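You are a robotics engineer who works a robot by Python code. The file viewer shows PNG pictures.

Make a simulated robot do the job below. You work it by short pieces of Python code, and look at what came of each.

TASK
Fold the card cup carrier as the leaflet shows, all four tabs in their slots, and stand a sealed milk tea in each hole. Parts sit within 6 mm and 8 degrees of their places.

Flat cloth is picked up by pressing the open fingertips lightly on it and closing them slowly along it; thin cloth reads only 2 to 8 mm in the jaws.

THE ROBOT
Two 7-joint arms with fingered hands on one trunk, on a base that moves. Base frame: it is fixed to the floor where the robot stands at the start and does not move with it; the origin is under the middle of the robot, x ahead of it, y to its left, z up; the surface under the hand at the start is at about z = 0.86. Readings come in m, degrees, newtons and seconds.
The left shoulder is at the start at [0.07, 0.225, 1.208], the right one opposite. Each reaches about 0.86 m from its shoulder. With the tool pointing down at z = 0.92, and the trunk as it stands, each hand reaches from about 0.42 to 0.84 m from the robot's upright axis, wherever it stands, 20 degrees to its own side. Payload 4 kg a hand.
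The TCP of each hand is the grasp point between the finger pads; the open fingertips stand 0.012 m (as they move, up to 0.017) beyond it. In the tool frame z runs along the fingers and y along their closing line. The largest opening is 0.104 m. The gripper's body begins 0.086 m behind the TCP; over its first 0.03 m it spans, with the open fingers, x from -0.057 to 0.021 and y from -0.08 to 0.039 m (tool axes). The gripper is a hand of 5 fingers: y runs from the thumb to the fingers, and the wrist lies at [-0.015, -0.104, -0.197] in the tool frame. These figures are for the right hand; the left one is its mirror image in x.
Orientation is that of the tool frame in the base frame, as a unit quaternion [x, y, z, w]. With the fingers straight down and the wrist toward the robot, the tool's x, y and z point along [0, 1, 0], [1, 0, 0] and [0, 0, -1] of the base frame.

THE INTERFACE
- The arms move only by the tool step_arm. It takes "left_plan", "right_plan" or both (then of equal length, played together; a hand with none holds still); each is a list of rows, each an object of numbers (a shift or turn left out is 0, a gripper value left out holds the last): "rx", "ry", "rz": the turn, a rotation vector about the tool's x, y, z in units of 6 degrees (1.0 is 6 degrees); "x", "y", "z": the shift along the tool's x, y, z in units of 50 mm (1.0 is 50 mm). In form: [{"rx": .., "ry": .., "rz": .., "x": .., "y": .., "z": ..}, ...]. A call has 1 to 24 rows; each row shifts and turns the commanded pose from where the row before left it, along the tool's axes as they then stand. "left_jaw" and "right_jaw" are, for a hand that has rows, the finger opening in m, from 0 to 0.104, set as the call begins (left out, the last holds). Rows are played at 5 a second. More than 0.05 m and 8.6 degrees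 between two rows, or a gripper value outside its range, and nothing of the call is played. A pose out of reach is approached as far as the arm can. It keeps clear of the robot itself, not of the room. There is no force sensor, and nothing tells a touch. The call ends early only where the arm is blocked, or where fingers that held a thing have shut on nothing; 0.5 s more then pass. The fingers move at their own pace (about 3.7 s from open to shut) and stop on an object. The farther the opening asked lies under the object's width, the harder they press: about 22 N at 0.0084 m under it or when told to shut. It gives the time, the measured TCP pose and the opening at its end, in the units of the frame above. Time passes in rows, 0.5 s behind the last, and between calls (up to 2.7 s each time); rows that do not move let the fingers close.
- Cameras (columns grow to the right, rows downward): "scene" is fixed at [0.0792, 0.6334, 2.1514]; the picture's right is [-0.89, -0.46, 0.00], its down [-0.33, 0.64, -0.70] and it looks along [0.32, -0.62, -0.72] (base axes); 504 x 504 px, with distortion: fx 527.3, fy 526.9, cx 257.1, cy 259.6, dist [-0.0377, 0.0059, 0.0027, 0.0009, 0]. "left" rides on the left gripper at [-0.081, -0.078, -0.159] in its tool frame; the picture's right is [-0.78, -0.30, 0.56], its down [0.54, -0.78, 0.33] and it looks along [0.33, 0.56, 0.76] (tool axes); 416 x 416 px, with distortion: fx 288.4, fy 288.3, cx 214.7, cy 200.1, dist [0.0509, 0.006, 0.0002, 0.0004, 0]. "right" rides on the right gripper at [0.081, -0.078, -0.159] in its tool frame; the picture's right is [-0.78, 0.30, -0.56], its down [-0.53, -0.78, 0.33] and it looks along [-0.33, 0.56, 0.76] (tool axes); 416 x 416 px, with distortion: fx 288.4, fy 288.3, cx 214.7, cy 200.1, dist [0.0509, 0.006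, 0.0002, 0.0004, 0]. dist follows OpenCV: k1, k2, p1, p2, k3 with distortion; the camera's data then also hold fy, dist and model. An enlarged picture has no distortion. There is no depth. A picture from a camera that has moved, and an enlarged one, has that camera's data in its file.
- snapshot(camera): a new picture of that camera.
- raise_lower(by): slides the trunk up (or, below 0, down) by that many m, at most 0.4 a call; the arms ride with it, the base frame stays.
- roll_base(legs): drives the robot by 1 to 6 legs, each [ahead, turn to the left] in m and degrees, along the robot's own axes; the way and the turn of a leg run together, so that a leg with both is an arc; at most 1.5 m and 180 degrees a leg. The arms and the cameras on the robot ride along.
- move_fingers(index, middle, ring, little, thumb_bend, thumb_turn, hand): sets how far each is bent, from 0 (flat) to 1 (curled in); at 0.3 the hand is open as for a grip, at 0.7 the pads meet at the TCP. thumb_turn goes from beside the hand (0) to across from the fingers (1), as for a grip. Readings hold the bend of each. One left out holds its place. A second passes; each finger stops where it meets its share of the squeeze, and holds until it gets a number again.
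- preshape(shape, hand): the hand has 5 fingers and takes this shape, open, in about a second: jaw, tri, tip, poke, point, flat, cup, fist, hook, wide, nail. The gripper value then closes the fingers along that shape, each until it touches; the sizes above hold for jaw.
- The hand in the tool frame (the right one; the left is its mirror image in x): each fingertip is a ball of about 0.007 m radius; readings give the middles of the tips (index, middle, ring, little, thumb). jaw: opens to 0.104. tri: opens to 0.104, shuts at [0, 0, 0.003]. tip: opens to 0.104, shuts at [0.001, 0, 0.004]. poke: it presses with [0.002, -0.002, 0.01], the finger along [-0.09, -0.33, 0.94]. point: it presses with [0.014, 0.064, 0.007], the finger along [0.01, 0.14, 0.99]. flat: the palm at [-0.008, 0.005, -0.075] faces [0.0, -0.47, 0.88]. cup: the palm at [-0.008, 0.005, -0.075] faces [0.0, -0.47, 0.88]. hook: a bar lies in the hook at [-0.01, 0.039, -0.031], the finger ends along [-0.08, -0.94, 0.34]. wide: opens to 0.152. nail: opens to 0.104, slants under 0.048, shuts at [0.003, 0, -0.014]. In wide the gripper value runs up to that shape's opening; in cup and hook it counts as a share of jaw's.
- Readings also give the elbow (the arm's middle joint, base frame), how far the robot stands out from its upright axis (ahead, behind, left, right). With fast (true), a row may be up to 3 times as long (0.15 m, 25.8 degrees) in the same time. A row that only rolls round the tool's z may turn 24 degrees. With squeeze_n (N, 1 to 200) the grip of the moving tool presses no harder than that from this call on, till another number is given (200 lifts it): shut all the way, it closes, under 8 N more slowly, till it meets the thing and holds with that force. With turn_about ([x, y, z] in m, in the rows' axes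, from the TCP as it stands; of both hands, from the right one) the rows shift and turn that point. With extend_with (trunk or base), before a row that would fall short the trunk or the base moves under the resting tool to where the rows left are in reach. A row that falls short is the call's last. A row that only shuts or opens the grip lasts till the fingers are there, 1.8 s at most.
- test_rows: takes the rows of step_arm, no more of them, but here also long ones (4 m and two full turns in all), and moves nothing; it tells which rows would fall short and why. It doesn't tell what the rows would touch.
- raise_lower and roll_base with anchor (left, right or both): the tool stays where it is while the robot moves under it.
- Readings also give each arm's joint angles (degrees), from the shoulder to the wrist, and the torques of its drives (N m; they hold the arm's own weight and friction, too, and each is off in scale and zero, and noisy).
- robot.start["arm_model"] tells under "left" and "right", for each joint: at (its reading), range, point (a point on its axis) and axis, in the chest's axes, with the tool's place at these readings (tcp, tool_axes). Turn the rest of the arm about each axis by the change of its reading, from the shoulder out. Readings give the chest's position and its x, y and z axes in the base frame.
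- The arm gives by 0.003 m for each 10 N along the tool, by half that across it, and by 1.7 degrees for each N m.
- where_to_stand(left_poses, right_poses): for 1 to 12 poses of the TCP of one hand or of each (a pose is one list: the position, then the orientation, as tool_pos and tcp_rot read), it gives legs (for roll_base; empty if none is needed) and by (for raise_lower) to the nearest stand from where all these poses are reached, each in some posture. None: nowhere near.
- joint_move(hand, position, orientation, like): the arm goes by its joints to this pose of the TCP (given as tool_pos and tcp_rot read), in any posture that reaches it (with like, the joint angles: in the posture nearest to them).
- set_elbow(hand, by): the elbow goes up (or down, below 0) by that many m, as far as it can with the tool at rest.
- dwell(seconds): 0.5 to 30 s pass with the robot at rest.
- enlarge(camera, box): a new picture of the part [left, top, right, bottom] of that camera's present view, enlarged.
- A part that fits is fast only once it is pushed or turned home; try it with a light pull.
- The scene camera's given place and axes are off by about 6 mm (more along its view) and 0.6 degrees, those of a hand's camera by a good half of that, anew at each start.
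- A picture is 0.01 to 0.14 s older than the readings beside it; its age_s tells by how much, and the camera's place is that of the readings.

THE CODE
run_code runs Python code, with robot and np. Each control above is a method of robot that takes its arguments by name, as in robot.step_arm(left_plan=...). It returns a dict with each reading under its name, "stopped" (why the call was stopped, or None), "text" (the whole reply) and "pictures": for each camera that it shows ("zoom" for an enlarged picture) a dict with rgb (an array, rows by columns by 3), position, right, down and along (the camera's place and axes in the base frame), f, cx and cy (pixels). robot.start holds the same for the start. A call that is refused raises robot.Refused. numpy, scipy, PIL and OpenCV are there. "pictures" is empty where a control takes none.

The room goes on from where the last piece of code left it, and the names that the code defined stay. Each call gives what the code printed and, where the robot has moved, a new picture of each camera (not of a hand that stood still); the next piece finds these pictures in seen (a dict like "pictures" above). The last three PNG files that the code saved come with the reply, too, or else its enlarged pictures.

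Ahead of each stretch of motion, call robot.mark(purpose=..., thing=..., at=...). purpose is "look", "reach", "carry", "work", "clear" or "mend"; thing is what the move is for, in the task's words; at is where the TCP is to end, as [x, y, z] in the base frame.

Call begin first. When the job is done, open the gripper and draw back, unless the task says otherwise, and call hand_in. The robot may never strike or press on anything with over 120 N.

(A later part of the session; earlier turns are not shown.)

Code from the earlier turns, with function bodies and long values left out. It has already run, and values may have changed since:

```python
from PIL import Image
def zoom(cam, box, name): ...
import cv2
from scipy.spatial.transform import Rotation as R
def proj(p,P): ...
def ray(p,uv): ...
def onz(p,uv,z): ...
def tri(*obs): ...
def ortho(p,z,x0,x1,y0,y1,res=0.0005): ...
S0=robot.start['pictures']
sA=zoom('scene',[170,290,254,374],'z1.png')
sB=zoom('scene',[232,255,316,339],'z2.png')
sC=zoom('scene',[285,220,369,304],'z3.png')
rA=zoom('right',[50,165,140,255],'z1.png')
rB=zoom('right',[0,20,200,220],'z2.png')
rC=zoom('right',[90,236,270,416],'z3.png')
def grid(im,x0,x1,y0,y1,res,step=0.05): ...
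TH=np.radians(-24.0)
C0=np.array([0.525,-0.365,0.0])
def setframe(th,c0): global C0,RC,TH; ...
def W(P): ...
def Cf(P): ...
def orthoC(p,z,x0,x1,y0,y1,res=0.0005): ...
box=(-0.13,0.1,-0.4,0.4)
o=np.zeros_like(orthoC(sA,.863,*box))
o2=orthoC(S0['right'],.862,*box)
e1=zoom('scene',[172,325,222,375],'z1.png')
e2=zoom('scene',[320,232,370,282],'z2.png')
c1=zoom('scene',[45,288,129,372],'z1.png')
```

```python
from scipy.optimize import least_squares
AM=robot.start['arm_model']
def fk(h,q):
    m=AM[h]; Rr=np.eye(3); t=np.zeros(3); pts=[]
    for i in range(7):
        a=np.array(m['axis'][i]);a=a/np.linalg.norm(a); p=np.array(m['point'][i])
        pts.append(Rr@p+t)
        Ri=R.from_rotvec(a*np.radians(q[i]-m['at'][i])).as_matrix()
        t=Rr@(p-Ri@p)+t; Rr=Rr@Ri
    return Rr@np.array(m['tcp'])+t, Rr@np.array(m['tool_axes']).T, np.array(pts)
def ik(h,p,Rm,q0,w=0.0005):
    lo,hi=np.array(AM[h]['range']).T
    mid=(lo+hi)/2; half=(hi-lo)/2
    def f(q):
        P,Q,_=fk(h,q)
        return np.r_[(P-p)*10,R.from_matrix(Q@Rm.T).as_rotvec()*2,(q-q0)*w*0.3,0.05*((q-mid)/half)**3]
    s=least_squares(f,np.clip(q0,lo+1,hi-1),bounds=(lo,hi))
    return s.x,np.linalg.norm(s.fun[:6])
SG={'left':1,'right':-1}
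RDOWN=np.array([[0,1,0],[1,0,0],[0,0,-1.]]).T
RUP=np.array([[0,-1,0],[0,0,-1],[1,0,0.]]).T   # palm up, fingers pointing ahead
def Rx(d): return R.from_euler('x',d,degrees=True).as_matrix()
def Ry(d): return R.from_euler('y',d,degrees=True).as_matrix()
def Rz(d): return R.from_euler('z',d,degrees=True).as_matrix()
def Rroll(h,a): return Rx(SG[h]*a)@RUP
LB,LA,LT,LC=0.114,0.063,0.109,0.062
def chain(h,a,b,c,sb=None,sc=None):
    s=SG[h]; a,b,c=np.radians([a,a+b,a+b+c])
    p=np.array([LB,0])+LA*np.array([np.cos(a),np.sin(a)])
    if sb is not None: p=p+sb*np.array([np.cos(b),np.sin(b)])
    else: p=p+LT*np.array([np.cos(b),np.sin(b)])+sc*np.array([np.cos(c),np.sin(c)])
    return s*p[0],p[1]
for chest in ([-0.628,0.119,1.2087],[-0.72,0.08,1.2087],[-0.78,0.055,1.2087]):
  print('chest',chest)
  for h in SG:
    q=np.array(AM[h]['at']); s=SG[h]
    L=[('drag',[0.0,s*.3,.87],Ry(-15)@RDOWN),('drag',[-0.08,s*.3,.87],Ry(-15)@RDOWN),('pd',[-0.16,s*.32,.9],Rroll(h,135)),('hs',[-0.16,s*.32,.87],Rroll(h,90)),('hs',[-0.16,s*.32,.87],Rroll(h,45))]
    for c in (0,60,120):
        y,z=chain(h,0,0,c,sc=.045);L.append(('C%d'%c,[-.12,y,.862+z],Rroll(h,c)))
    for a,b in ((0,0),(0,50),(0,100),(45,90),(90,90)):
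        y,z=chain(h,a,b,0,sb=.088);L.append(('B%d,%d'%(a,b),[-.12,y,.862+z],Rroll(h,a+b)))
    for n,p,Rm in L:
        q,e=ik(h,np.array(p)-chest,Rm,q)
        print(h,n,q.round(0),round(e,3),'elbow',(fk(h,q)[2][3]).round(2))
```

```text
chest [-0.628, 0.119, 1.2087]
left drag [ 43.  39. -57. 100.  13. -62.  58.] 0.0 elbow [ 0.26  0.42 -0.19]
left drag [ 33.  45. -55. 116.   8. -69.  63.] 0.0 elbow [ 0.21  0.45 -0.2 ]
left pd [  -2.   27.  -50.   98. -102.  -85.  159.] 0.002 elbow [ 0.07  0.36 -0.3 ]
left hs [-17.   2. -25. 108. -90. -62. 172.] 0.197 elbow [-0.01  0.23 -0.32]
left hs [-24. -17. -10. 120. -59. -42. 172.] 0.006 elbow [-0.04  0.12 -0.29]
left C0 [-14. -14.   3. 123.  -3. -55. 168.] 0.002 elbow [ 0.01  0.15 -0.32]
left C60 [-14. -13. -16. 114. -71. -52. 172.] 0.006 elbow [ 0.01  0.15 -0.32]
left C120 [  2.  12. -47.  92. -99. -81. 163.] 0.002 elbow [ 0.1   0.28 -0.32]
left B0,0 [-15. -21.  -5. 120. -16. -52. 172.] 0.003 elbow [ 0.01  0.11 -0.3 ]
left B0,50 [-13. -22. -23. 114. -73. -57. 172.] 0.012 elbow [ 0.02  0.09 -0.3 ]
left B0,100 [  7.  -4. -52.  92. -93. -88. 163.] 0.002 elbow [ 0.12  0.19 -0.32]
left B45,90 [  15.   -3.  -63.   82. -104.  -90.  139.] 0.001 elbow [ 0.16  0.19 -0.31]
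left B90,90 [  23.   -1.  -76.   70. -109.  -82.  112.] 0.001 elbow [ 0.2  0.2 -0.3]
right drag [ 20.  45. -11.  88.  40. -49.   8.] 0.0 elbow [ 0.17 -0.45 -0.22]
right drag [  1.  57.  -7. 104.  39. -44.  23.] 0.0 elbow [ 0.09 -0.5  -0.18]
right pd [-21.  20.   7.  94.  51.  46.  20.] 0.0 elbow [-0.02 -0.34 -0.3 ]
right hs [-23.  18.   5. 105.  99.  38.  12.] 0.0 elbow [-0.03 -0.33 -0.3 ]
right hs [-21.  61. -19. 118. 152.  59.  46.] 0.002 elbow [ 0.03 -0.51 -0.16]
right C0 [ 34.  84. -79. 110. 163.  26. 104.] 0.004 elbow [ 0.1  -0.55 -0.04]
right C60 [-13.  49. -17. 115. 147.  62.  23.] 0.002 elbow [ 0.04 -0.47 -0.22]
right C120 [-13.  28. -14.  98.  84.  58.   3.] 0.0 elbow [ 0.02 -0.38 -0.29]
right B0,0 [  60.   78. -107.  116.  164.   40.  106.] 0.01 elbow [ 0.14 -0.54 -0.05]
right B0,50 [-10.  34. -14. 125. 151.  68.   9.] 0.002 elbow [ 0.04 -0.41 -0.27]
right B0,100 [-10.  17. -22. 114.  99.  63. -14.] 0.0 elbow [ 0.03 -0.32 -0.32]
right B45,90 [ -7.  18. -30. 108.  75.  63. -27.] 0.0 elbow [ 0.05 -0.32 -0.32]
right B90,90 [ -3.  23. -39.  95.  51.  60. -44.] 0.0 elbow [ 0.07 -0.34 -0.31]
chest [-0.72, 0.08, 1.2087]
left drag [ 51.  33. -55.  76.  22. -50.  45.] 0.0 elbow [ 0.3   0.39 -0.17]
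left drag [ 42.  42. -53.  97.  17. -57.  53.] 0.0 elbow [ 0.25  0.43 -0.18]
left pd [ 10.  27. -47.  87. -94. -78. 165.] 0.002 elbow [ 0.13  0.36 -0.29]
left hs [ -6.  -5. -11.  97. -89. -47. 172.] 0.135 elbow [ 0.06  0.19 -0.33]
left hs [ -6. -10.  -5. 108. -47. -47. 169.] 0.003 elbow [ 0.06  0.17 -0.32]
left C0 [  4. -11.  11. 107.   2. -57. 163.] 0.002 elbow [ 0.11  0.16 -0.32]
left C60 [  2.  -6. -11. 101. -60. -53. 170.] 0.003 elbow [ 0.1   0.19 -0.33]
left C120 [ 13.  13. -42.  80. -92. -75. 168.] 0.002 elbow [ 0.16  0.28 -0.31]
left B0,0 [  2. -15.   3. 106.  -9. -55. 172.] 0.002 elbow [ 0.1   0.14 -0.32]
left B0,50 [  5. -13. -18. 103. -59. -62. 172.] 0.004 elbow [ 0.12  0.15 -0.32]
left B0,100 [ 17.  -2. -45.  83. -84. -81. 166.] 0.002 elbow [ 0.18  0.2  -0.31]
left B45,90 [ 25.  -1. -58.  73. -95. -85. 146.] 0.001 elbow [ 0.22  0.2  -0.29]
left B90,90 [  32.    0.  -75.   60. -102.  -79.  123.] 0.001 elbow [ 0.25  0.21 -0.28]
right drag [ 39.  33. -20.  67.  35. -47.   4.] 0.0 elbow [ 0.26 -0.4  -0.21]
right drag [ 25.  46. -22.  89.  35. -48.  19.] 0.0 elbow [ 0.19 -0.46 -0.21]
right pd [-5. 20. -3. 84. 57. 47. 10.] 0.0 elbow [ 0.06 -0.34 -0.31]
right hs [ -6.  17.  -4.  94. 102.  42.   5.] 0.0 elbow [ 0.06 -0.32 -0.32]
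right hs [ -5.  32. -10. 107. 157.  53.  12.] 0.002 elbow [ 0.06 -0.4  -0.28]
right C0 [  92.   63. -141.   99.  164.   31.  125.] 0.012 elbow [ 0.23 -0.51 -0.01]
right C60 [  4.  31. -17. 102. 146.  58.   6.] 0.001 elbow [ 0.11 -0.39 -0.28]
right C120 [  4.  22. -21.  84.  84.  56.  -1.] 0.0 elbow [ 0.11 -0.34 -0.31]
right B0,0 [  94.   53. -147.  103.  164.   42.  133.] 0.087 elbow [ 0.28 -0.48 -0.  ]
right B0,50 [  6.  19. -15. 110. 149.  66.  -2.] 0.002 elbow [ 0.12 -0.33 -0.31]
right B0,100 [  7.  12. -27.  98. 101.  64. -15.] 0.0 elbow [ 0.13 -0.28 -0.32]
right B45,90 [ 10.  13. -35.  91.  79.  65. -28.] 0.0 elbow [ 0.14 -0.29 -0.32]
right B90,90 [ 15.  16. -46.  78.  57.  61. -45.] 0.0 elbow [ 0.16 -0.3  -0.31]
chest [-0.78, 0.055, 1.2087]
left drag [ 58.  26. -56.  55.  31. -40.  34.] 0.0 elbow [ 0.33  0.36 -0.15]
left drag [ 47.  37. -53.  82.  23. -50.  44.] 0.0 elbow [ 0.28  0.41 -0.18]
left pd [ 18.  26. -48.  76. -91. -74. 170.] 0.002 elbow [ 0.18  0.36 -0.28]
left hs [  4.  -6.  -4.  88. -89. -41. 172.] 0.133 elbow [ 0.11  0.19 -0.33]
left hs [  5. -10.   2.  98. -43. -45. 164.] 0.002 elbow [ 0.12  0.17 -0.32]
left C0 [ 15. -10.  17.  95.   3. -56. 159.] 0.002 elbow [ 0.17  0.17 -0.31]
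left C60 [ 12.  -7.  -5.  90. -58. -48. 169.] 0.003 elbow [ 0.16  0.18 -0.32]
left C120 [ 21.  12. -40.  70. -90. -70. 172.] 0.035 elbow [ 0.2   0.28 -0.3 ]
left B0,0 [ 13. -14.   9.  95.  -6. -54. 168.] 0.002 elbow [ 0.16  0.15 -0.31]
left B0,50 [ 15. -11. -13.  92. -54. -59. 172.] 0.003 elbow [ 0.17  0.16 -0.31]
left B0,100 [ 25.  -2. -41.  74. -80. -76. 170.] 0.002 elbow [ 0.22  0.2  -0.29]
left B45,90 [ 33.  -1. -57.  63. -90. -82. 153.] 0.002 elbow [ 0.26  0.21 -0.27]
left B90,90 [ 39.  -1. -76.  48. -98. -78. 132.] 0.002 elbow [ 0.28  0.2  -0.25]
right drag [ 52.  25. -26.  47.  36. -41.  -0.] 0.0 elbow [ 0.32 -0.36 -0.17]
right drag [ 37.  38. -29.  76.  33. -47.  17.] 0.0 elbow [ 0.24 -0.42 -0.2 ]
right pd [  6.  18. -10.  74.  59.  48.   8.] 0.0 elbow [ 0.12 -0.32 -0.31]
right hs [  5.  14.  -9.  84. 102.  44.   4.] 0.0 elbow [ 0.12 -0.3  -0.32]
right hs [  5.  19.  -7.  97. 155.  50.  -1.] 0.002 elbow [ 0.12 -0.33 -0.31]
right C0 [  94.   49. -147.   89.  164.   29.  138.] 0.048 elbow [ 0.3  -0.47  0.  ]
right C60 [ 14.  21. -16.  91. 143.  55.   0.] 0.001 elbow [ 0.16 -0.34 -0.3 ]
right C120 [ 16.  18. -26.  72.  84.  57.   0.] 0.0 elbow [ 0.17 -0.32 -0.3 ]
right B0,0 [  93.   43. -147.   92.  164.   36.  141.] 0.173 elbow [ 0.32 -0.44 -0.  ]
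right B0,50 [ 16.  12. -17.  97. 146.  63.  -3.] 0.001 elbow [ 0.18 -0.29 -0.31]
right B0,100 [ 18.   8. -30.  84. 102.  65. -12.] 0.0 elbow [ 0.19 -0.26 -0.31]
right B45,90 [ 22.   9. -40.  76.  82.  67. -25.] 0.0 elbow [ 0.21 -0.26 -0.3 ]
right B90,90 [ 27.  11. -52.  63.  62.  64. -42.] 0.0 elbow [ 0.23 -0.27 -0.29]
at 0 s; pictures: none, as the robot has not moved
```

```python
def swivel(h,q):
    P,Q,pts=fk(h,q); S,E,Wr=pts[1],pts[3],pts[5]
    n=(Wr-S)/np.linalg.norm(Wr-S); d=np.array([0,0,-1.]); d-=n*(d@n); d/=np.linalg.norm(d)
    o=np.cross(n,d)*SG[h]; e=E-S
    return np.degrees(np.arctan2(e@o,e@d))
def wrap(a): return (a+180)%360-180
def iks(h,p,Rm,sw):
    wr=p+Rm@np.array([0.015*SG[h],-0.104,-0.197])
    def f(x):
        q=np.r_[x,0,0,0]; return np.r_[(fk(h,q)[2][5]-wr)*100,(swivel(h,q)-sw)*.1]
    s=least_squares(f,[10,20,-20,90.]); x=s.x
    best=None
    for g in ([0,50,0],[120,50,0],[-120,50,120],[100,50,170]):
        s2=least_squares(lambda y:R.from_matrix(fk(h,np.r_[x,y])[1]@Rm.T).as_rotvec(),np.array(g,float))
        if s2.cost<1e-8: break
    y=wrap(s2.x)
    if y[1]<0: y=wrap(np.array([y[0]+180,-y[1],y[2]+180]))
    return np.r_[x,y],s.cost
for chest in ([-0.72,0.08,1.2087],[-0.64,0.11,1.36],[-0.72,0.08,1.32]):
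  for h in SG:
    print(chest,h)
    for a in range(0,361,30):
        aa=a%180 if a!=180 and a!=360 else 180
        y,z=chain(h,max(0,aa-90),min(aa,90),0,sb=.088)
        print('%3d'%a,*[str(iks(h,np.array([-.12,y,.862+z])-chest,Rroll(h,a),sw)[0][3:].round(0)).ljust(24) for sw in (0,20,40,60,80)])
```

```text
. -21.]    [ 95.  89.  65. -23.]    [ 95. 101.  80. -22.]    [ 95. 114.  94. -17.]    [ 95. 129. 107.  -9.]   
150 [ 86.  46.  49. -22.]    [ 86.  66.  60. -32.]    [ 86.  82.  74. -36.]    [ 86.  96.  88. -36.]    [ 86. 111. 102. -33.]   
180 [ 78.  19.  47. -24.]    [ 78.  43.  54. -38.]    [ 78.  63.  64. -47.]    [ 78.  80.  77. -51.]    [ 78.  95.  90. -52.]   
210 [ 73. -47.  60.  22.]    [ 73. -25.  53.  10.]    [73.  1. 51. -5.]        [ 73.  26.  54. -20.]    [ 73.  48.  61. -32.]   
240 [ 88. -73.  60.  22.]    [ 88. -55.  47.  14.]    [ 88. -29.  38.  -2.]    [ 88.   4.  34. -25.]    [ 88.  36.  40. -48.]   
270 [ 102. -101.   61.   22.] [102. -90.  45.  24.]    [102. -75.  29.  20.]    [102. -43.  15.  -2.]    [102.  34.  14. -67.]   
300 [ 114. -133.   65.   25.] [ 114. -130.   52.   39.] [ 114. -131.   39.   54.] [ 114. -140.   27.   77.] [ 114. -168.   19.  118.]
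330 [ 117. -167.   70.   24.] [ 117. -164.   65.   42.] [ 117. -163.   61.   61.] [ 117. -164.   56.   81.] [ 117. -167.   51.  102.]
360 [110. 162.  71.  20.]    [110. 167.  75.  37.]    [110. 174.  78.  54.]    [ 110. -178.   78.   71.] [ 110. -171.   77.   88.]
[-0.64, 0.11, 1.36] left
  0 [ 91. 152.  33.  35.]    [ 91. 149.  40.  57.]    [ 91. 149.  48.  75.]    [ 91. 153.  55.  91.]    [ 91. 158.  61. 107.]   
 30 [ 92. 126.  55.  35.]    [ 92. 134.  66.  46.]    [ 92. 144.  76.  58.]    [ 92. 155.  84.  71.]    [ 92. 168.  88.  85.]   
 60 [ 83. 106.  72.  26.]    [ 83. 120.  85.  31.]    [ 83. 135.  95.  39.]    [ 83. 151. 104.  50.]    [ 83. 170. 108.  64.]   
 90 [66. 88. 83. 16.]        [ 66. 105.  94.  17.]    [ 66. 122. 104.  21.]    [ 66. 141. 113.  29.]    [ 66. 163. 118.  40.]   
120 [50. 71. 90.  0.]        [50. 89. 99. -1.]        [ 50. 107. 107.   0.]    [ 50. 127. 115.   4.]    [ 50. 148. 121.  11.]   
150 [ 22.  54.  97. -11.]    [ 22.  74. 100. -13.]    [ 22.  93. 104. -13.]    [ 22. 113. 108. -12.]    [ 22. 133. 112. -10.]   
180 [  7.  23.  97. -28.]    [  7.  39.  98. -29.]    [  7.  49.  98. -30.]    [  7.  54.  98. -30.]    [  7.  54.  98. -30.]   
210 [ 52. -15.  71. -22.]    [ 52.   6.  70. -31.]    [ 52.  27.  73. -40.]    [ 52.  46.  78. -48.]    [ 52.  65.  86. -53.]   
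240 [ 77. -39.  48. -27.]    [ 77. -12.  43. -44.]    [ 77.  17.  43. -62.]    [ 77.  43.  50. -78.]    [ 77.  64.  60. -87.]   
270 [ 92. -72.  26. -20.]    [ 92. -34.  14. -46.]    [  92.   39.   15. -107.] [  92.   74.   28. -130.] [  92.   90.   42. -133.]
300 [ 103. -164.   23.   49.] [103. 168.  22.  91.]    [103. 148.  28. 126.]    [103. 140.  38. 150.]    [103. 139.  49. 168.]   
330 [ 97. 154.  45.  66.]    [ 97. 155.  52.  85.]    [ 97. 157.  58. 102.]    [ 97. 162.  63. 118.]    [ 97. 168.  67. 135.]   
360 [ 76. 134.  61.  64.]    [ 76. 145.  69.  75.]    [ 76. 157.  75.  86.]    [ 76. 170.  79.  99.]    [  76. -177.   80.  112.]
[-0.64, 0.11, 1.36] right
  0 [  88. -143.   38.  -49.] [  88. -146.   30.  -28.] [  88. -158.   23.    1.] [  88. -180.   20.   39.] [ 88. 158.  23.  78.]   
 30 [ 97. 172.  27. -26.]    [ 97. 158.  31.   4.]    [ 97. 151.  38.  29.]    [ 97. 149.  46.  48.]    [ 97. 150.  54.  66.]   
 60 [ 96. 112.  32.   9.]    [ 96. 117.  46.  19.]    [ 96. 124.  59.  29.]    [ 96. 133.  71.  40.]    [ 96. 143.  81.  51.]   
 90 [86. 77. 48. 20.]        [86. 92. 62. 18.]        [ 86. 105.  76.  20.]    [ 86. 119.  89.  26.]    [ 86. 134. 100.  34.]   
120 [77. 55. 61. 11.]        [77. 73. 73.  5.]        [77. 89. 85.  3.]        [ 77. 105.  98.   5.]    [ 77. 121. 110.  10.]   
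150 [64. 35. 71. -0.]        [64. 54. 78. -8.]        [ 64.  71.  88. -13.]    [ 64.  88.  99. -15.]    [ 64. 105. 109. -14.]   
180 [ 48.  13.  77. -13.]    [ 48.  33.  81. -21.]    [ 48.  52.  86. -27.]    [ 48.  70.  94. -31.]    [ 48.  88. 102. -33.]   
210 [ 31. -47.  92.   3.]    [ 31. -28.  89.  -1.]    [31. -9. 87. -6.]        [ 31.  11.  87. -12.]    [ 31.  30.  89. -17.]   
240 [ 64. -67.  81.  -2.]    [ 64. -48.  71.  -8.]    [ 64. -28.  65. -17.]    [ 64.  -6.  61. -29.]    [ 64.  16.  62. -41.]   
270 [ 85. -87.  70.  -9.]    [ 85. -71.  57. -12.]    [ 85. -51.  45. -20.]    [ 85. -24.  36. -37.]    [ 85.  10.  34. -62.]   
300 [ 105. -114.   57.   -7.] [ 105. -107.   41.    0.] [ 105. -102.   26.    8.] [ 105. -100.   10.   18.] [ 105.  103.    7. -173.]
330 [ 111. -156.   44.    8.] [ 111. -164.   38.   32.] [ 111. -177.   35.   61.] [111. 170.  36.  90.]    [111. 159.  40. 117.]   
360 [103. 155.  45.  32.]    [103. 154.  52.  52.]    [103. 156.  59.  69.]    [103. 160.  65.  86.]    [103. 165.  70. 103.]   
[-0.72, 0.08, 1.32] left
  0 [ 88. 168.  37.  16.]    [ 88. 164.  41.  38.]    [ 88. 164.  45.  58.]    [ 88. 165.  49.  77.]    [ 88. 167.  52.  95.]   
 30 [ 89. 135.  51.  19.]    [ 89. 142.  61.  32.]    [ 89. 150.  69.  46.]    [ 89. 160.  75.  59.]    [ 89. 170.  79.  74.]   
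 60 [ 81. 110.  63.  15.]    [ 81. 122.  75.  22.]    [ 81. 136.  86.  30.]    [ 81. 151.  94.  41.]    [ 81. 167.  99.  54.]   
 90 [66. 87. 72. 10.]        [ 66. 103.  83.  11.]    [ 66. 120.  94.  15.]    [ 66. 137. 102.  22.]    [ 66. 157. 108.  32.]   
120 [51. 67. 79. -2.]        [51. 85. 87. -4.]        [ 51. 103.  96.  -3.]    [ 51. 122. 104.   0.]    [ 51. 142. 111.   6.]   
150 [ 30.  48.  85. -12.]    [ 30.  67.  89. -15.]    [ 30.  87.  94. -16.]    [ 30. 106. 100. -16.]    [ 30. 126. 104. -13.]   
180 [  7.  16.  89. -25.]    [  7.  33.  90. -26.]    [  7.  48.  90. -27.]    [  7.  56.  91. -27.]    [  7.  58.  91. -27.]   
210 [ 49. -21.  66. -14.]    [ 49.   1.  64. -24.]    [ 49.  23.  66. -33.]    [ 49.  44.  71. -41.]    [ 49.  63.  77. -46.]   
240 [ 73. -49.  47. -15.]    [ 73. -23.  40. -29.]    [ 73.   8.  38. -49.]    [ 73.  37.  43. -66.]    [ 73.  61.  52. -77.]   
270 [ 88. -88.  33.  -2.]    [ 88. -69.  19.  -8.]    [ 88.  -8.   9. -56.]    [  88.   63.   17. -115.] [  88.   86.   31. -124.]
300 [  98. -150.   34.   34.] [  98. -162.   27.   63.] [ 98. 178.  25.  98.]    [ 98. 160.  28. 133.]    [ 98. 149.  35. 160.]   
330 [ 94. 168.  47.  49.]    [ 94. 169.  50.  69.]    [ 94. 170.  53.  88.]    [ 94. 172.  55. 106.]    [ 94. 176.  57. 124.]   
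360 [ 75. 141.  58.  51.]    [ 75. 151.  65.  63.]    [ 75. 162.  70.  76.]    [ 75. 173.  72.  89.]    [  75. -175.   73.  102.]
[-0.72, 0.08, 1.32] right
  0 [  85. -158.   39.  -28.] [  85. -161.   34.   -6.] [  85. -168.   31.   19.] [  85. -178.   29.   47.] [ 85. 171.  30.  76.]   
 30 [ 92. 161.  37. -13.]    [ 92. 158.  42.   8.]    [ 92. 157.  48.  28.]    [ 92. 159.  54.  45.]    [ 92. 163.  58.  62.]   
 60 [ 91. 119.  41.   1.]    [ 91. 125.  53.  12.]    [ 91. 134.  65.  23.]    [ 91. 143.  74.  34.]    [ 91. 154.  82.  47.]   
 90 [81. 84. 50.  9.]        [81. 99. 63.  9.]        [ 81. 113.  76.  13.]    [ 81. 127.  87.  20.]    [ 81. 142.  97.  29.]   
120 [72. 60. 58.  3.]        [72. 78. 69. -1.]        [72. 94. 81. -2.]        [ 72. 110.  93.   0.]    [ 72. 127. 104.   6.]   
150 [59. 37. 66. -5.]        [ 59.  57.  73. -12.]    [ 59.  75.  82. -16.]    [ 59.  92.  92. -17.]    [ 59. 110. 102. -15.]   
180 [ 44.  15.  71. -15.]    [ 44.  35.  75. -23.]    [ 44.  55.  80. -28.]    [ 44.  74.  87. -31.]    [ 44.  92.  94. -32.]   
210 [ 35. -40.  80.   2.]    [ 35. -20.  77.  -3.]    [35.  0. 76. -9.]        [ 35.  21.  77. -15.]    [ 35.  41.  80. -21.]   
240 [ 64. -64.  68.  -0.]    [ 64. -44.  59.  -7.]    [ 64. -21.  54. -19.]    [ 64.   4.  52. -32.]    [ 64.  29.  55. -45.]   
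270 [ 83. -89.  59.  -2.]    [ 83. -73.  46.  -5.]    [ 83. -50.  34. -15.]    [ 83. -15.  26. -38.]    [ 83.  26.  28. -68.]   
300 [ 100. -123.   52.    6.] [ 100. -119.   39.   18.] [ 100. -119.   25.   32.] [ 100. -136.   12.   63.] [100. 146.  10. 154.]   
330 [ 104. -164.   50.   18.] [ 104. -167.   45.   39.] [ 104. -172.   42.   62.] [ 104. -178.   41.   86.] [104. 175.  41. 111.]   
360 [ 95. 158.  52.  28.]    [ 95. 161.  57.  45.]    [ 95. 165.  62.  62.]    [ 95. 171.  65.  79.]    [ 95. 177.  66.  95.]
at 0 s; pictures: none, as the robot has not moved
```

```python
def Rg(h,a,yaw=15): return Rx(SG[h]*a)@Rz(SG[h]*yaw)@RUP
def Rp(pitch,yaw=0): return Rz(yaw)@Ry(pitch-90)@RDOWN
for chest in ([-0.628,0.119,1.2087],[-0.71,0.085,1.2087]):
  for h in SG:
    print(chest,h); s=SG[h]
    L=[('drag',[0.03,s*.31,.87],Rp(45)),('drag',[-0.04,s*.31,.87],Rp(45)),('preC',[-.16,s*.32,.862],Rg(h,20))]
    for c in (0,120):
        y,z=chain(h,0,0,c,sc=.045);L.append(('C%d'%c,[-.12,y,.862+z],Rg(h,c+20)))
    for a,b in ((0,0),(0,110),(90,90)):
        y,z=chain(h,a,b,0,sb=.088);L.append(('B%d,%d'%(a,b),[-.12,y,.862+z],Rg(h,min(180,a+b+20))))
    for n,p,Rm in L:
        print(n.ljust(7),*[str(iks(h,np.array(p)-chest,Rm,sw)[0].round(0).astype(int)).ljust(38) for sw in (10,35,60)])
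for z in (0.25,0.3,0.35): print([Cf(onz(S0['scene'],uv,z)).round(3) for uv in [(297,405),(347,368),(328,449)]])
zoom('scene',[284,284,504,504],'z1.png');
```

```text
[-0.628, 0.119, 1.2087] left
drag    [   9    7  -10   94  161   23 -153]   [  16   23  -29   94  144   32 -116]   [ 29  37 -54  94 141  44 -92]         
drag    [  -2    8  -10  108  158   25 -151]   [   4   27  -27  108  141   36 -115]   [ 19  42 -52 108 138  50 -92]         
preC    [ -8  14 -35 118 132  77  44]          [  8  29 -55 118 142  92  60]          [ 31  36 -82 118 157 103  79]         
C0      [ -4  11 -30 113 135  72  39]          [  9  26 -49 113 145  86  56]          [ 30  36 -75 113 158  96  75]         
C120    [ -4   9 -29  83  43  67   3]          [  6  21 -51  83  65  80  -7]          [ 22  28 -77  83  83  97 -12]         
B0,0    [  2   8 -42 108 131  81  46]          [ 18  20 -61 108 145  95  61]          [ 38  26 -85 108 162 104  80]         
B0,110  [  7   2 -51  81  61  79 -13]          [ 21  10 -72  81  80  95 -18]          [ 36  12 -94  81  99 112 -19]         
B90,90  [  8   0 -53  77  42  57 -45]          [ 22   7 -74  77  66  69 -55]          [ 37   8 -96  77  86  85 -59]         
[-0.628, 0.119, 1.2087] right
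drag    [  14   15   22   81 -117   29  126]   [  10   30    4   81 -118   14  147]   [  12   46  -17   81  153    5 -105]  
drag    [   3   11   29   94 -117   34  126]   [  -4   28   13   94 -118   18  146]   [  -6   45   -3   94  167    6 -122]  
preC    [-16   1  22 118 177  43 -12]          [-22  21   9 118 167  46  20]          [-23  41  -4 118 161  53  47]         
C0      [-10   4  21 112 176  45  -9]          [-15  24   7 112 169  47  20]          [-15  44  -8 112 164  53  47]         
C120    [-7  3 21 80  0 52 58]                 [-10  19   2  80  30  56  38]          [ -7  34 -19  80  56  67  25]         
B0,0    [-13   5   8 116 161  48   8]          [-13  26  -6 116 157  56  33]          [ -6  46 -25 116 158  65  56]         
B0,110  [-13   7  -6  96  39  49  21]          [ -8  24 -25  96  63  64   7]          [  5  39 -49  96  81  82   1]         
B90,90  [-12   8 -10  95   1  45   6]          [ -5  25 -30  95  34  51 -19]          [  9  38 -55  95  59  65 -34]         
[-0.71, 0.085, 1.2087] left
drag    [  23    7   -6   75  173   16 -164]   [  28   21  -28   75  148   22 -118]   [ 38  32 -53  75 142  31 -89]         
drag    [  11    7   -5   92  173   21 -165]   [  15   24  -24   92  150   27 -121]   [ 27  38 -49  92 142  38 -92]         
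preC    [  0   8 -23 108 139  67  34]          [ 10  25 -42 108 148  79  52]          [ 29  36 -67 108 160  88  71]         
C0      [  5   7 -20 101 142  64  32]          [ 14  23 -39 101 151  75  49]          [ 31  35 -63 101 162  83  68]         
C120    [  6   5 -19  70  37  61  13]          [ 13  16 -41  70  61  72   3]          [ 25  25 -66  70  82  86  -2]         
B0,0    [  9   4 -30  97 137  71  39]          [ 21  18 -49  97 149  82  55]          [ 38  27 -73  97 164  90  72]         
B0,110  [ 13  -1 -39  71  58  70  -4]          [ 24   8 -60  71  79  84  -9]          [ 37  12 -83  71  99  99 -10]         
B90,90  [ 15  -3 -41  67  32  52 -30]          [ 25   5 -62  67  59  62 -42]          [ 38   9 -85  67  81  75 -47]         
[-0.71, 0.085, 1.2087] right
drag    [  27   16   11   64 -117   20  125]   [  27   29  -10   64 -122    8  152]   [ 33  40 -35  64 127   7 -76]         
drag    [  14   14   17   82 -124   26  133]   [  12   29   -1   82 -139   12  168]   [ 16  45 -23  82 147  11 -98]         
preC    [ -5   7  10 108 164  48   5]          [ -6  26  -6 108 162  54  30]          [  1  45 -25 108 163  61  54]         
C0      [  2   8   9 100 164  47   4]          [  2  27  -8 100 164  53  29]          [  9  45 -29 100 166  58  52]         
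C120    [ 5  7  9 68 11 53 45]                 [  5  21 -12  68  41  59  29]          [ 11  33 -36  68  65  71  20]         
B0,0    [  1   8  -2 103 154  53  16]          [  5  26 -19 103 157  61  38]          [ 17  43 -42 103 163  68  59]         
B0,110  [  3   6 -13  83  45  52  15]          [  9  21 -34  83  69  66   4]          [ 22  32 -59  83  88  82   1]         
B90,90  [  3   6 -16  81   7  45   0]          [ 11  20 -37  81  39  51 -21]          [ 24  30 -62  81  65  64 -33]         
[array([-0.099, -0.047,  0.25 ]), array([-0.104, -0.325,  0.25 ]), array([-0.308, -0.016,  0.25 ])]
[array([-0.118, -0.027,  0.3  ]), array([-0.122, -0.297,  0.3  ]), array([-0.321,  0.004,  0.3  ])]
[array([-0.137, -0.006,  0.35 ]), array([-0.141, -0.269,  0.35 ]), array([-0.334,  0.023,  0.35 ])]
at 0 s; pictures: z1.png
```

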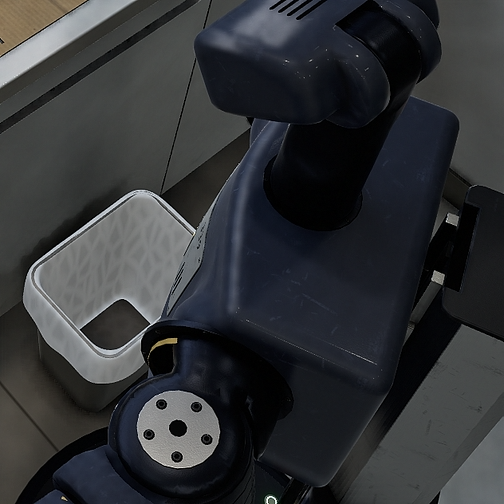

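```python
print('leaflet',[Cf(onz(S0['scene'],uv,.86)).round(3) for uv in [(371,241),(444,196),(335,215)]])
robot.mark(purpose='reach',thing='card cup carrier',at=list(W([0.025,-0.30,0.87])))
st=robot.roll_base(legs=[[-0.11,0],[0,-24]])
print(st['text'])
print(Cf(st['chest position']),Cf(st['left_tool_pos']),Cf(st['right_tool_pos']))
```

```text
leaflet [array([-0.016, -0.429,  0.86 ]), array([-0.021, -0.841,  0.86 ]), array([ 0.164, -0.429,  0.86 ])]
clock: 2.6
left_tool_pos: [0.5345, 0.0988, 1.1701]
left_tcp_rot: [0.841, 0.542, -0.001, 0.001]
left_finger_gap: 0.1038
left_shape: jaw
left_bend: [0.3, 0.3, 0.3, 0.3, 0.3, 0.97]
left_fingertips: [[-0.006, 0.0578, 0.0027], [0.0111, 0.0592, 0.0037], [0.0277, 0.06, 0.0002], [0.0426, 0.0559, -0.019], [0.0003, -0.0587, 0.0019]]
left_joint angles: [77.1, 63.2, -43.5, 103.6, 70.3, -94.5, 30.9]
left_joint torques: [9.43, 2.93, 5.33, 0.73, -0.45, 0.58, 0.07]
left_elbow: [0.3141, 0.3709, 1.1865]
right_tool_pos: [0.1054, -0.5716, 1.1258]
right_tcp_rot: [0.841, 0.541, 0.0, -0.001]
right_finger_gap: 0.1038
right_shape: jaw
right_bend: [0.3, 0.3, 0.3, 0.3, 0.3, 0.97]
right_fingertips: [[0.0062, 0.0578, 0.0034], [-0.0102, 0.0581, 0.0038], [-0.0275, 0.0584, 0.0001], [-0.0431, 0.0578, -0.0183], [0.0001, -0.0591, 0.0016]]
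right_joint angles: [14.3, 71.2, 23.0, 119.3, 74.4, -97.6, 20.9]
right_joint torques: [8.93, 10.75, 4.59, 0.66, -0.27, 0.77, 0.05]
right_elbow: [-0.2315, -0.539, 1.1166]
trunk travel left (down, up): [-0.703, 0.237]
robot x, y, heading: [-0.1051, 0.0017, -24.5]
stands out: [0.62, 0.27, 0.591, 0.612]
chest position: [-0.1071, 0.0011, 1.2087]
chest axes: [[0.9103, -0.4139, 0.0001], [0.4139, 0.9103, -0.0006], [0.0002, 0.0006, 1.0]]
[-0.7264  0.0774  1.2087] [-0.18    0.4276  1.1701] [-0.2993 -0.3594  1.1258]
at 3 s; pictures: scene, right, left
```

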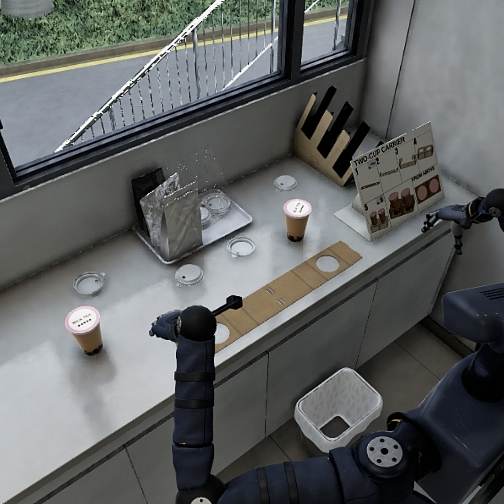

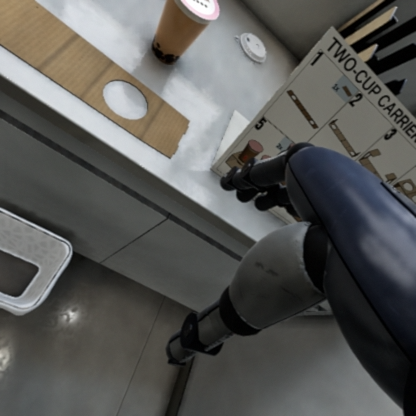

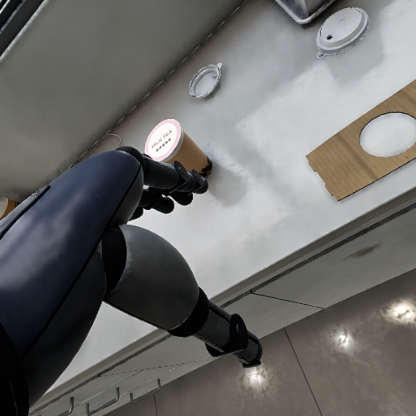

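```python
S1=dict(seen)
lf=zoom('scene',[345,118,465,243],'z1.png')
l1=zoom('left',[290,85,416,211],'z2.png')
r1=zoom('right',[85,60,200,175],'z3.png')
```

```text
at 3 s; pictures: z1.png, z2.png, z3.png
```

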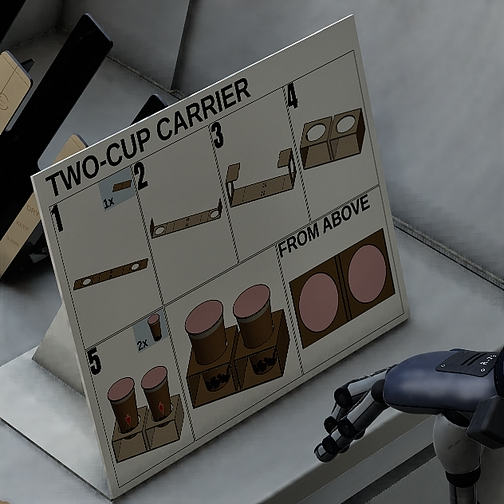

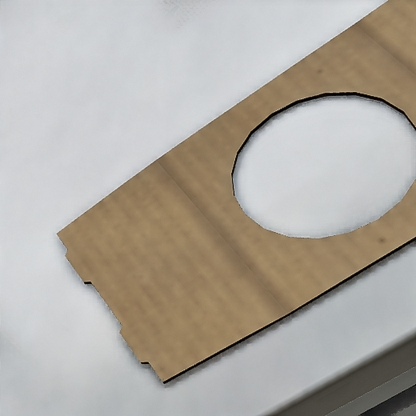

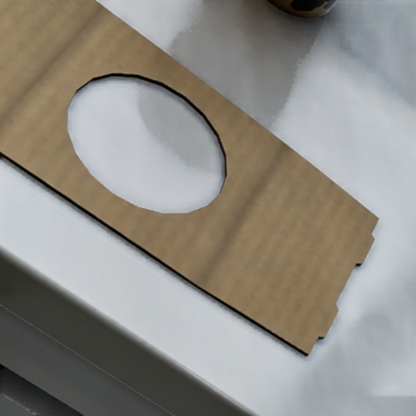

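```python
l2=zoom('left',[135,105,225,195],'z1.png')
r2=zoom('right',[140,0,280,140],'z2.png')
s2=zoom('scene',[255,165,339,249],'z3.png')
```

```text
at 3 s; pictures: z1.png, z2.png, z3.png
```

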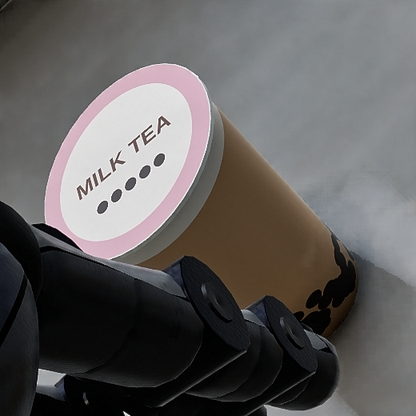

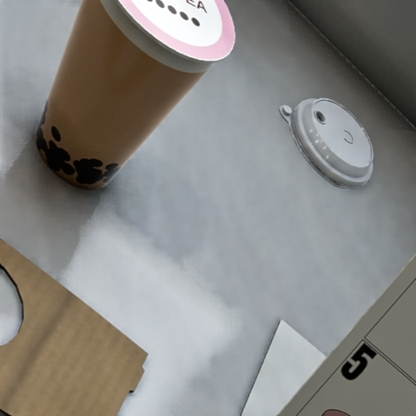

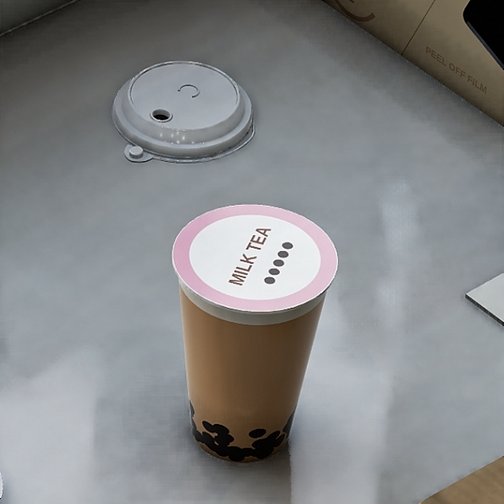

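```python
l3=zoom('left',[300,0,380,80],'z1.png')
r3=zoom('right',[290,10,390,110],'z2.png')
s3=zoom('scene',[160,235,244,319],'z3.png')
```

```text
at 3 s; pictures: z1.png, z2.png, z3.png
```

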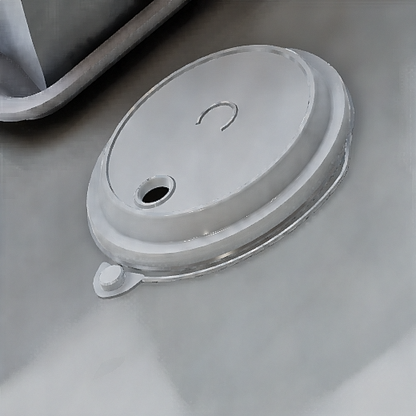

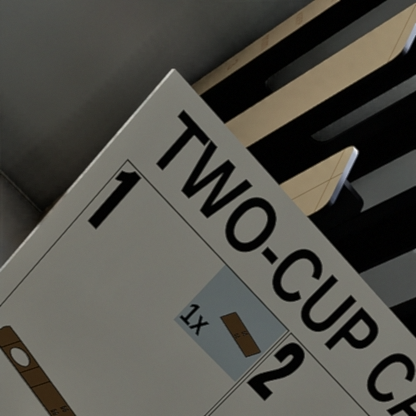

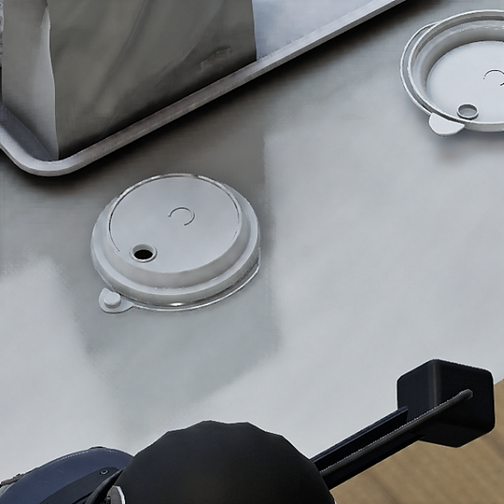

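```python
CAL={'scene':np.zeros(6),'left':np.zeros(6),'right':np.zeros(6)}
for n in 'sA sB sC e1 e2 c1 lf s2 s3 h1'.split(): globals()[n]['cam']='scene'
for n in 'rA rB rC r1 r2 r3'.split(): globals()[n]['cam']='right'
for n in 'l1 l2 l3 c3'.split(): globals()[n]['cam']='left'
for n in 'rA rB rC c3'.split(): globals()[n]['shot']=0
for n in 'r1 r2 r3 l1 l2 l3'.split(): globals()[n]['shot']=1
SHOT=1
def zoom(cam, box, name=None):
    r=robot.enlarge(camera=cam, box=[int(round(b)) for b in box])
    p=r['pictures']['zoom']; p['cam']=cam; p['shot']=SHOT
    if name: Image.fromarray(p['rgb']).save(name)
    return p
def cal(p,c=None):
    c=CAL[p['cam']] if c is None else c
    M=np.array([p['right'],p['down'],p['along']]).T
    q=dict(p); q['position']=p['position']+M@c[:3]
    M=M@R.from_rotvec(c[3:]).as_matrix(); q['right'],q['down'],q['along']=M.T
    return q
OBS={
'LF':[(sA,(25.5,309)),(e1,(22.5,167)),(l1,(56,234))],
'LN':[(sA,(147,451)),(e1,(228,407)),(l1,(162.5,381))],
'RF':[(sC,(333,123)),(e2,(207,85)),(r1,(379,218)),(rC,(382,296))],
'RN':[(sC,(465,222)),(e2,(429,253)),(r1,(307,353))],
'sLF':[(sB,(199,208)),(rA,(303,127))],
'sRF':[(sB,(223.5,194)),(rA,(334,167))],
'sLN':[(sB,(298,301)),(rA,(78,263))],
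'sRN':[(sB,(324,286)),(rA,(115,309))],
'd1':[(sA,(273,175)),(l1,(320,73)),(rB,(53,125))],
'd2':[(sA,(330,325)),(l1,(381,240))],
'd3':[(sB,(127,293)),(rB,(152,296))],
'd4':[(sB,(403,250)),(rC,(6,73))],
'cupL':[(c1,(238,207.5)),(l2,(131,183.5))],
'cupR':[(s2,(287,246)),(r2,(195.5,22))],
'lid1':[(s3,(144,252.5)),(l3,(155,191)),(rB,(292,82))],
'lid1t':[(s3,(111,297)),(l3,(111,274)),(rB,(263,69))],
'lid2':[(s2,(161.5,115)),(r2,(320.5,116.5))],
'leafc':[(lf,(31,176)),(r3,(174,69))],
'foot':[(s2,(465,294)),(r2,(281,319))],
}
PLANE=['d1','d2','d3','d4']
def bundle():
    names=list(OBS); mod=['LF','LN','RF','RN','sLF','sRF','sLN','sRN']; free=[n for n in names if n not in mod]
    shots=sorted({(p['cam'],p['shot']) for n in names for p,_ in OBS[n] if p['cam']!='scene'})
    X0=np.array([tri(*OBS[n])[0] for n in free])
    x0=np.r_[np.zeros(18),[0,0,.862,0,.053,.348,.041,.009],X0.ravel(),np.zeros(6*len(shots))]
    def un(x):
        c=dict(zip(('scene','left','right'),x[:18].reshape(3,6))); cx,cy,z,th,we,Le,sx,sy=x[18:26]
        P={n:W(Rz(np.degrees(th))@np.array([a,b,0])+[cx,cy,z]) for n,(a,b) in zip(mod,[(we,Le),(-we,Le),(we,-Le),(-we,-Le),(sx,sy),(sx,-sy),(-sx,sy),(-sx,-sy)])}
        P.update(zip(free,x[26:26+3*len(free)].reshape(-1,3)))
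        return c,P,dict(zip(shots,x[26+3*len(free):].reshape(-1,6)))
    def f(x,v=False):
        c,P,sh=un(x); r=[]
        for n in names:
            for p,uv in OBS[n]:
                cc=c[p['cam']]+(sh[(p['cam'],p['shot'])] if p['cam']!='scene' else 0)
                e=proj(cal(p,cc),P[n])-uv; r+=list(e/max(1.0,p['f']/2500))
                if v and np.abs(e).max()>1.5: print(n,p['cam'],e.round(1))
        for n in PLANE: r.append((P[n][2]-x[20])/0.0003)
        r+=list(c['scene']/np.array([.004,.004,.008,.007,.007,.007]))
        for h in SG: r+=list(c[h]/np.array([.002,.002,.004,.004,.004,.004]))
        for s_ in sh.values(): r+=list(s_/np.array([.0006]*3+[.0012]*3))
        r.append((x[20]-.863)/.004)
        return np.array(r)
    s=least_squares(f,x0,x_scale=0.001); f(s.x,True)
    sd=np.sqrt(np.diag(np.linalg.inv(s.jac.T@s.jac)))
    c,P,sh=un(s.x); CAL.update(c)
    print('cost',s.cost,len(s.fun)-len(x0)); print(c); print('card',s.x[18:26],sd[18:26])
    return P
PT=bundle()
for n,v in PT.items(): print(n,Cf(v))
```

```text
LN scene [-1.7 -1.7]
RF right [1.6 0.3]
RN right [1.8 0.3]
sLF right [-1.6 -1.3]
sLN scene [ 1.6 -0.8]
d1 scene [0.2 4.2]
d1 left [-0.7  2.1]
d1 right [4.  2.2]
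cost 46.54338930944967 56
{'scene': array([-0.0023,  0.001 , -0.0061,  0.0029,  0.0026, -0.0157]), 'left': array([ 0.0015, -0.0002, -0.0013,  0.0052,  0.0029, -0.0011]), 'right': array([-0.0003, -0.0022,  0.0026, -0.007 ,  0.0045, -0.0019])}
card [ 0.0003 -0.0053  0.8645  0.0145  0.053   0.3506  0.0412  0.0084] [0.0026 0.0018 0.0027 0.0024 0.0003 0.0013 0.0002 0.0001]
LF [0.0482 0.346  0.8645]
LN [-0.0578  0.3445  0.8645]
RF [ 0.0583 -0.3551  0.8645]
RN [-0.0477 -0.3566  0.8645]
sLF [0.0413 0.0037 0.8645]
sRF [ 0.0415 -0.0131  0.8645]
sLN [-0.041   0.0025  0.8645]
sRN [-0.0408 -0.0143  0.8645]
d1 [0.0385 0.2031 0.8652]
d2 [-0.0526  0.2336  0.8646]
d3 [0.0189 0.0705 0.8644]
d4 [-0.0485 -0.0632  0.8646]
cupL [0.1674 0.5472 0.9931]
cupR [ 0.1723 -0.2639  0.9942]
lid1 [0.2405 0.1875 0.8746]
lid1t [0.234  0.2138 0.8614]
lid2 [ 0.4252 -0.3906  0.8765]
leafc [ 0.1387 -0.4333  1.1271]
foot [ 0.1819 -0.4359  0.8624]
at 3 s; pictures: none, as the robot has not moved
```

```python
setframe(TH+0.0145,W([0.0003,-0.0053,0]))
from scipy.spatial.transform import Slerp
from scipy.interpolate import PchipInterpolator
def meas(h,s=None):
    s=s or st
    return Cf(s[h+'_tool_pos']), RC.T@R.from_quat(s[h+'_tcp_rot']).as_matrix()
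CMD={h:meas(h) for h in SG}
def rows_from(h,poses):
    p,Q=CMD[h]; rows=[]
    for p2,Q2 in poses:
        d=Q.T@(np.array(p2)-p)/0.05; r=np.degrees(R.from_matrix(Q.T@Q2).as_rotvec())/6
        rows.append(dict(zip(('x','y','z','rx','ry','rz'),map(float,np.r_[d,r])))); p,Q=np.array(p2),Q2
    return rows
def path(h,wps,n=None,dl=0.03,da=7,ease=True):
    P=np.array([CMD[h][0]]+[np.array(w[0],float) for w in wps]); Q=R.from_matrix(np.array([CMD[h][1]]+[w[1] for w in wps]))
    seg=np.maximum(np.linalg.norm(np.diff(P,axis=0),axis=1)/dl,np.degrees((Q[:-1].inv()*Q[1:]).magnitude())/da)+1e-6
    t=np.r_[0,np.cumsum(seg)]
    n=n or int(np.ceil(t[-1]*(1.2 if ease else 1)))
    u=np.arange(1,n+1)/n
    if ease: u=0.6*u+0.4*(3*u*u-2*u**3)
    u=np.clip(u*t[-1],0,t[-1])
    return list(zip(PchipInterpolator(t,P)(u),Slerp(t,Q)(u).as_matrix()))
def both(wl,wr,**k):
    n=max(len(path('left',wl,**k)),len(path('right',wr,**k))); k['n']=n
    return {'left':path('left',wl,**k),'right':path('right',wr,**k)}
def report():
    for h in SG:
        p,Q=meas(h)
        print(h,'pos',p,'err mm',((p-CMD[h][0])*1000).round(1),'rot err',np.degrees(R.from_matrix(Q@CMD[h][1].T).as_rotvec()).round(1),'gap',st[h+'_finger_gap'],'\n   q',st[h+'_joint angles'],'tq',st[h+'_joint torques'],'\n   bend',st[h+'_bend'],'tips',st[h+'_fingertips'][0],st[h+'_fingertips'][4])
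    print('t',st['clock'],'stopped',st['stopped'],'chest',Cf(st['chest position']))
def test(pl):
    k={}
    for h,ps in pl.items():
        idx=np.unique(np.linspace(0,len(ps)-1,min(24,len(ps))).round().astype(int))
        k[h+'_plan']=rows_from(h,[ps[i] for i in idx])
    r=robot.test_rows(**k); print(r['text']); return r
def play(pl,**kw):
    global st,SHOT
    n=len(next(iter(pl.values()))); nc=int(np.ceil(n/24)); b=np.linspace(0,n,nc+1).round().astype(int)
    for i in range(nc):
        k={h+'_plan':rows_from(h,ps[b[i]:b[i+1]]) for h,ps in pl.items()}
        st=robot.step_arm(**k,**(kw if i==0 else {})); SHOT+=1
        for h,ps in pl.items(): CMD[h]=(np.array(ps[b[i+1]-1][0]),ps[b[i+1]-1][1])
        if st['stopped']:
            print('STOPPED',st['text']); return False
    return True
pl=both([([-0.03,0.32,0.96],Rp(56)),([0.028,0.315,0.892],Rp(50))],[([-0.05,-0.315,0.97],Rp(56,-8)),([0.028,-0.312,0.892],Rp(50,-10))])
r=test(pl); print(r.keys(), len(pl['left']))
```

```text
every row is in reach
left fingertips at the last pose, as now bent (base frame): [[0.713, -0.114, 0.925], [0.721, -0.099, 0.925], [0.726, -0.083, 0.929], [0.719, -0.064, 0.942], [0.633, -0.073, 0.851]]
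right fingertips at the last pose, as now bent (base frame): [[0.468, -0.689, 0.927], [0.46, -0.704, 0.927], [0.449, -0.717, 0.93], [0.429, -0.722, 0.943], [0.389, -0.644, 0.853]]
dict_keys(['stopped', 'text', 'every row is in reach', 'left fingertips at the last pose, as now bent (base frame)', 'right fingertips at the last pose, as now bent (base frame)', 'pictures']) 17
at 3 s; pictures: scene
```

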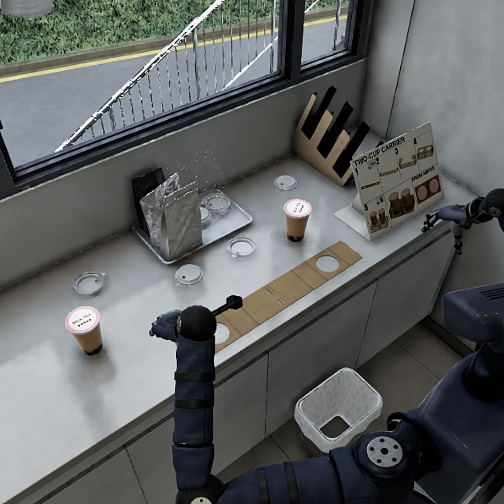

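```python
robot.mark(purpose='reach',thing='card cup carrier',at=list(W([0.028,-0.312,0.87])))
st=robot.preshape(shape='poke',hand='left'); st=robot.preshape(shape='poke',hand='right')
low=min((pl[h][-1][0]+pl[h][-1][1]@np.array(t))[2] for h in SG for t in st[h+'_fingertips'])
print(st['right_fingertips'],low)
if low>0.882: play(pl)
report()
```

```text
[[0.0024, 0.0045, 0.0042], [-0.0093, -0.0027, -0.0439], [-0.0259, -0.0077, -0.0498], [-0.0378, -0.009, -0.0553], [0.0122, 0.0012, -0.0383]] 0.8897811214592075
left pos [0.0259 0.3183 0.8905] err mm [-2.1  3.3 -1.5] rot err [ 0.3  0.2 -0.2] gap 0.0 
   q [41.1, 33.5, -50.6, 76.8, -19.1, -32.5, 73.9] tq [11.91, 4.93, 5.07, 4.26, -0.85, 0.27, 0.05] 
   bend [0.71, 0.93, 0.95, 0.96, 1.0, 1.0] tips [-0.0019, 0.0006, 0.0034] [-0.0062, -0.0029, -0.0409]
right pos [ 0.0272 -0.3118  0.8908] err mm [-0.8  0.2 -1.2] rot err [0.2 0.  0.5] gap 0.0002 
   q [31.9, 25.6, -12.6, 66.2, 3.1, -20.2, 26.0] tq [19.07, 4.98, 3.06, 5.53, -0.23, 0.96, -0.05] 
   bend [0.71, 0.93, 0.95, 0.96, 1.0, 1.0] tips [0.0032, -0.0015, 0.0022] [0.005, -0.0038, -0.0409]
t 9.8 stopped None chest [-0.726   0.0914  1.2076]
at 10 s; pictures: scene, right, left
```

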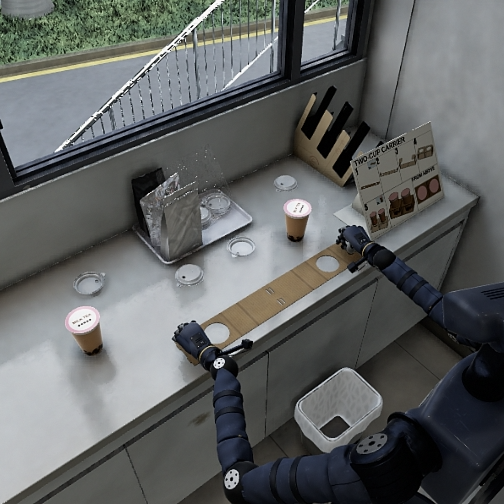

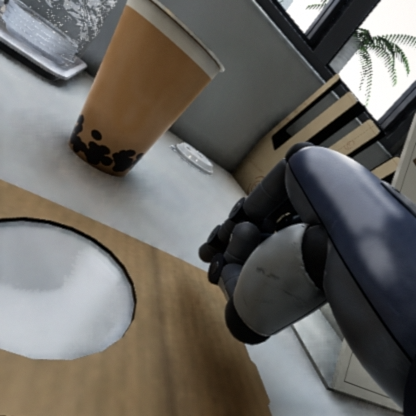

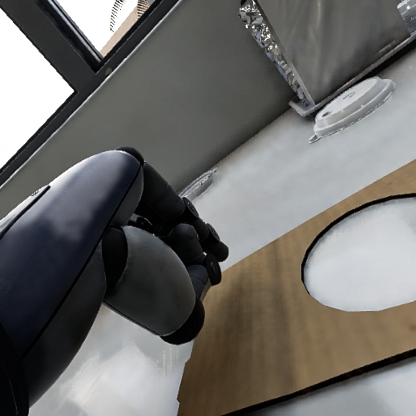

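```python
ZT=0.8645
def cardlines(z,dx=0,dy=0,yaw=0):
    L=[]; t=np.linspace(0,2*np.pi,49)
    L.append([(.053,.3506),(.0565,.288),(.0565,-.288),(.053,-.3506),(-.053,-.3506),(-.0565,-.288),(-.0565,.288),(-.053,.3506),(.053,.3506)])
    for s in (1,-1):
        L.append(np.c_[.0393*np.cos(t),s*.233+.0393*np.sin(t)])
        for y in (.1148,.178,.288): L.append([(-.0565,s*y),(.0565,s*y)])
        for u in (1,-1): L.append([(u*.015,s*.004),(u*.041,s*.004),(u*.041,s*.0085),(u*.015,s*.0085),(u*.015,s*.004)])
    return [np.c_[np.array(l),np.zeros(len(l))]@Rz(yaw).T+[dx,dy,z] for l in L]
def overlay(p,lines,name=None,k=2,col=(0,255,0)):
    im=cv2.resize(p['rgb'],None,fx=k,fy=k,interpolation=cv2.INTER_CUBIC); q=cal(p)
    for l in lines:
        l=np.array(l); l=np.vstack([np.linspace(a,b,12) for a,b in zip(l[:-1],l[1:])]); Pw=W(l)
        ok=(Pw-q['position'])@q['along']>0.03
        uv=(proj(q,Pw)+.5)*k-.5
        for i in range(len(l)-1):
            if ok[i] and ok[i+1] and np.abs(uv[i:i+2]).max()<5000: cv2.line(im,tuple((uv[i]*16).astype(int).tolist()),tuple((uv[i+1]*16).astype(int).tolist()),col,1,cv2.LINE_AA,4)
    if name: Image.fromarray(im).save(name)
    return im
l4=zoom('left',[166,166,416,416]); r4=zoom('right',[0,150,266,416])
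l5=zoom('left',[295,60,405,170],'z1.png'); r5=zoom('right',[160,125,225,190],'z2.png')
Image.fromarray(np.hstack([overlay(l4,cardlines(ZT)),overlay(r4,cardlines(ZT))])).save('o.png')
print('edge',[Cf(onz(cal(p),uv,ZT-.003)).round(4) for p,uv in [(sA,(205,503)),(sA,(503,312)),(sB,(160,503)),(sB,(503,277)),(sC,(172,503)),(sC,(503,282)),(l1,(310,415)),(l1,(415,343)),(r1,(0,243)),(r1,(240,408))]])
```

```text
edge [array([-0.0921,  0.3446,  0.8615]), array([-0.0948,  0.166 ,  0.8615]), array([-0.0946,  0.1471,  0.8615]), array([-0.0949, -0.0886,  0.8615]), array([-0.0987, -0.0754,  0.8615]), array([-0.0978, -0.3346,  0.8615]), array([-0.1018,  0.309 ,  0.8615]), array([-0.097 ,  0.2584,  0.8615]), array([-0.0966, -0.2104,  0.8615]), array([-0.1013, -0.3337,  0.8615])]
at 10 s; pictures: z1.png, z2.png, o.png
```

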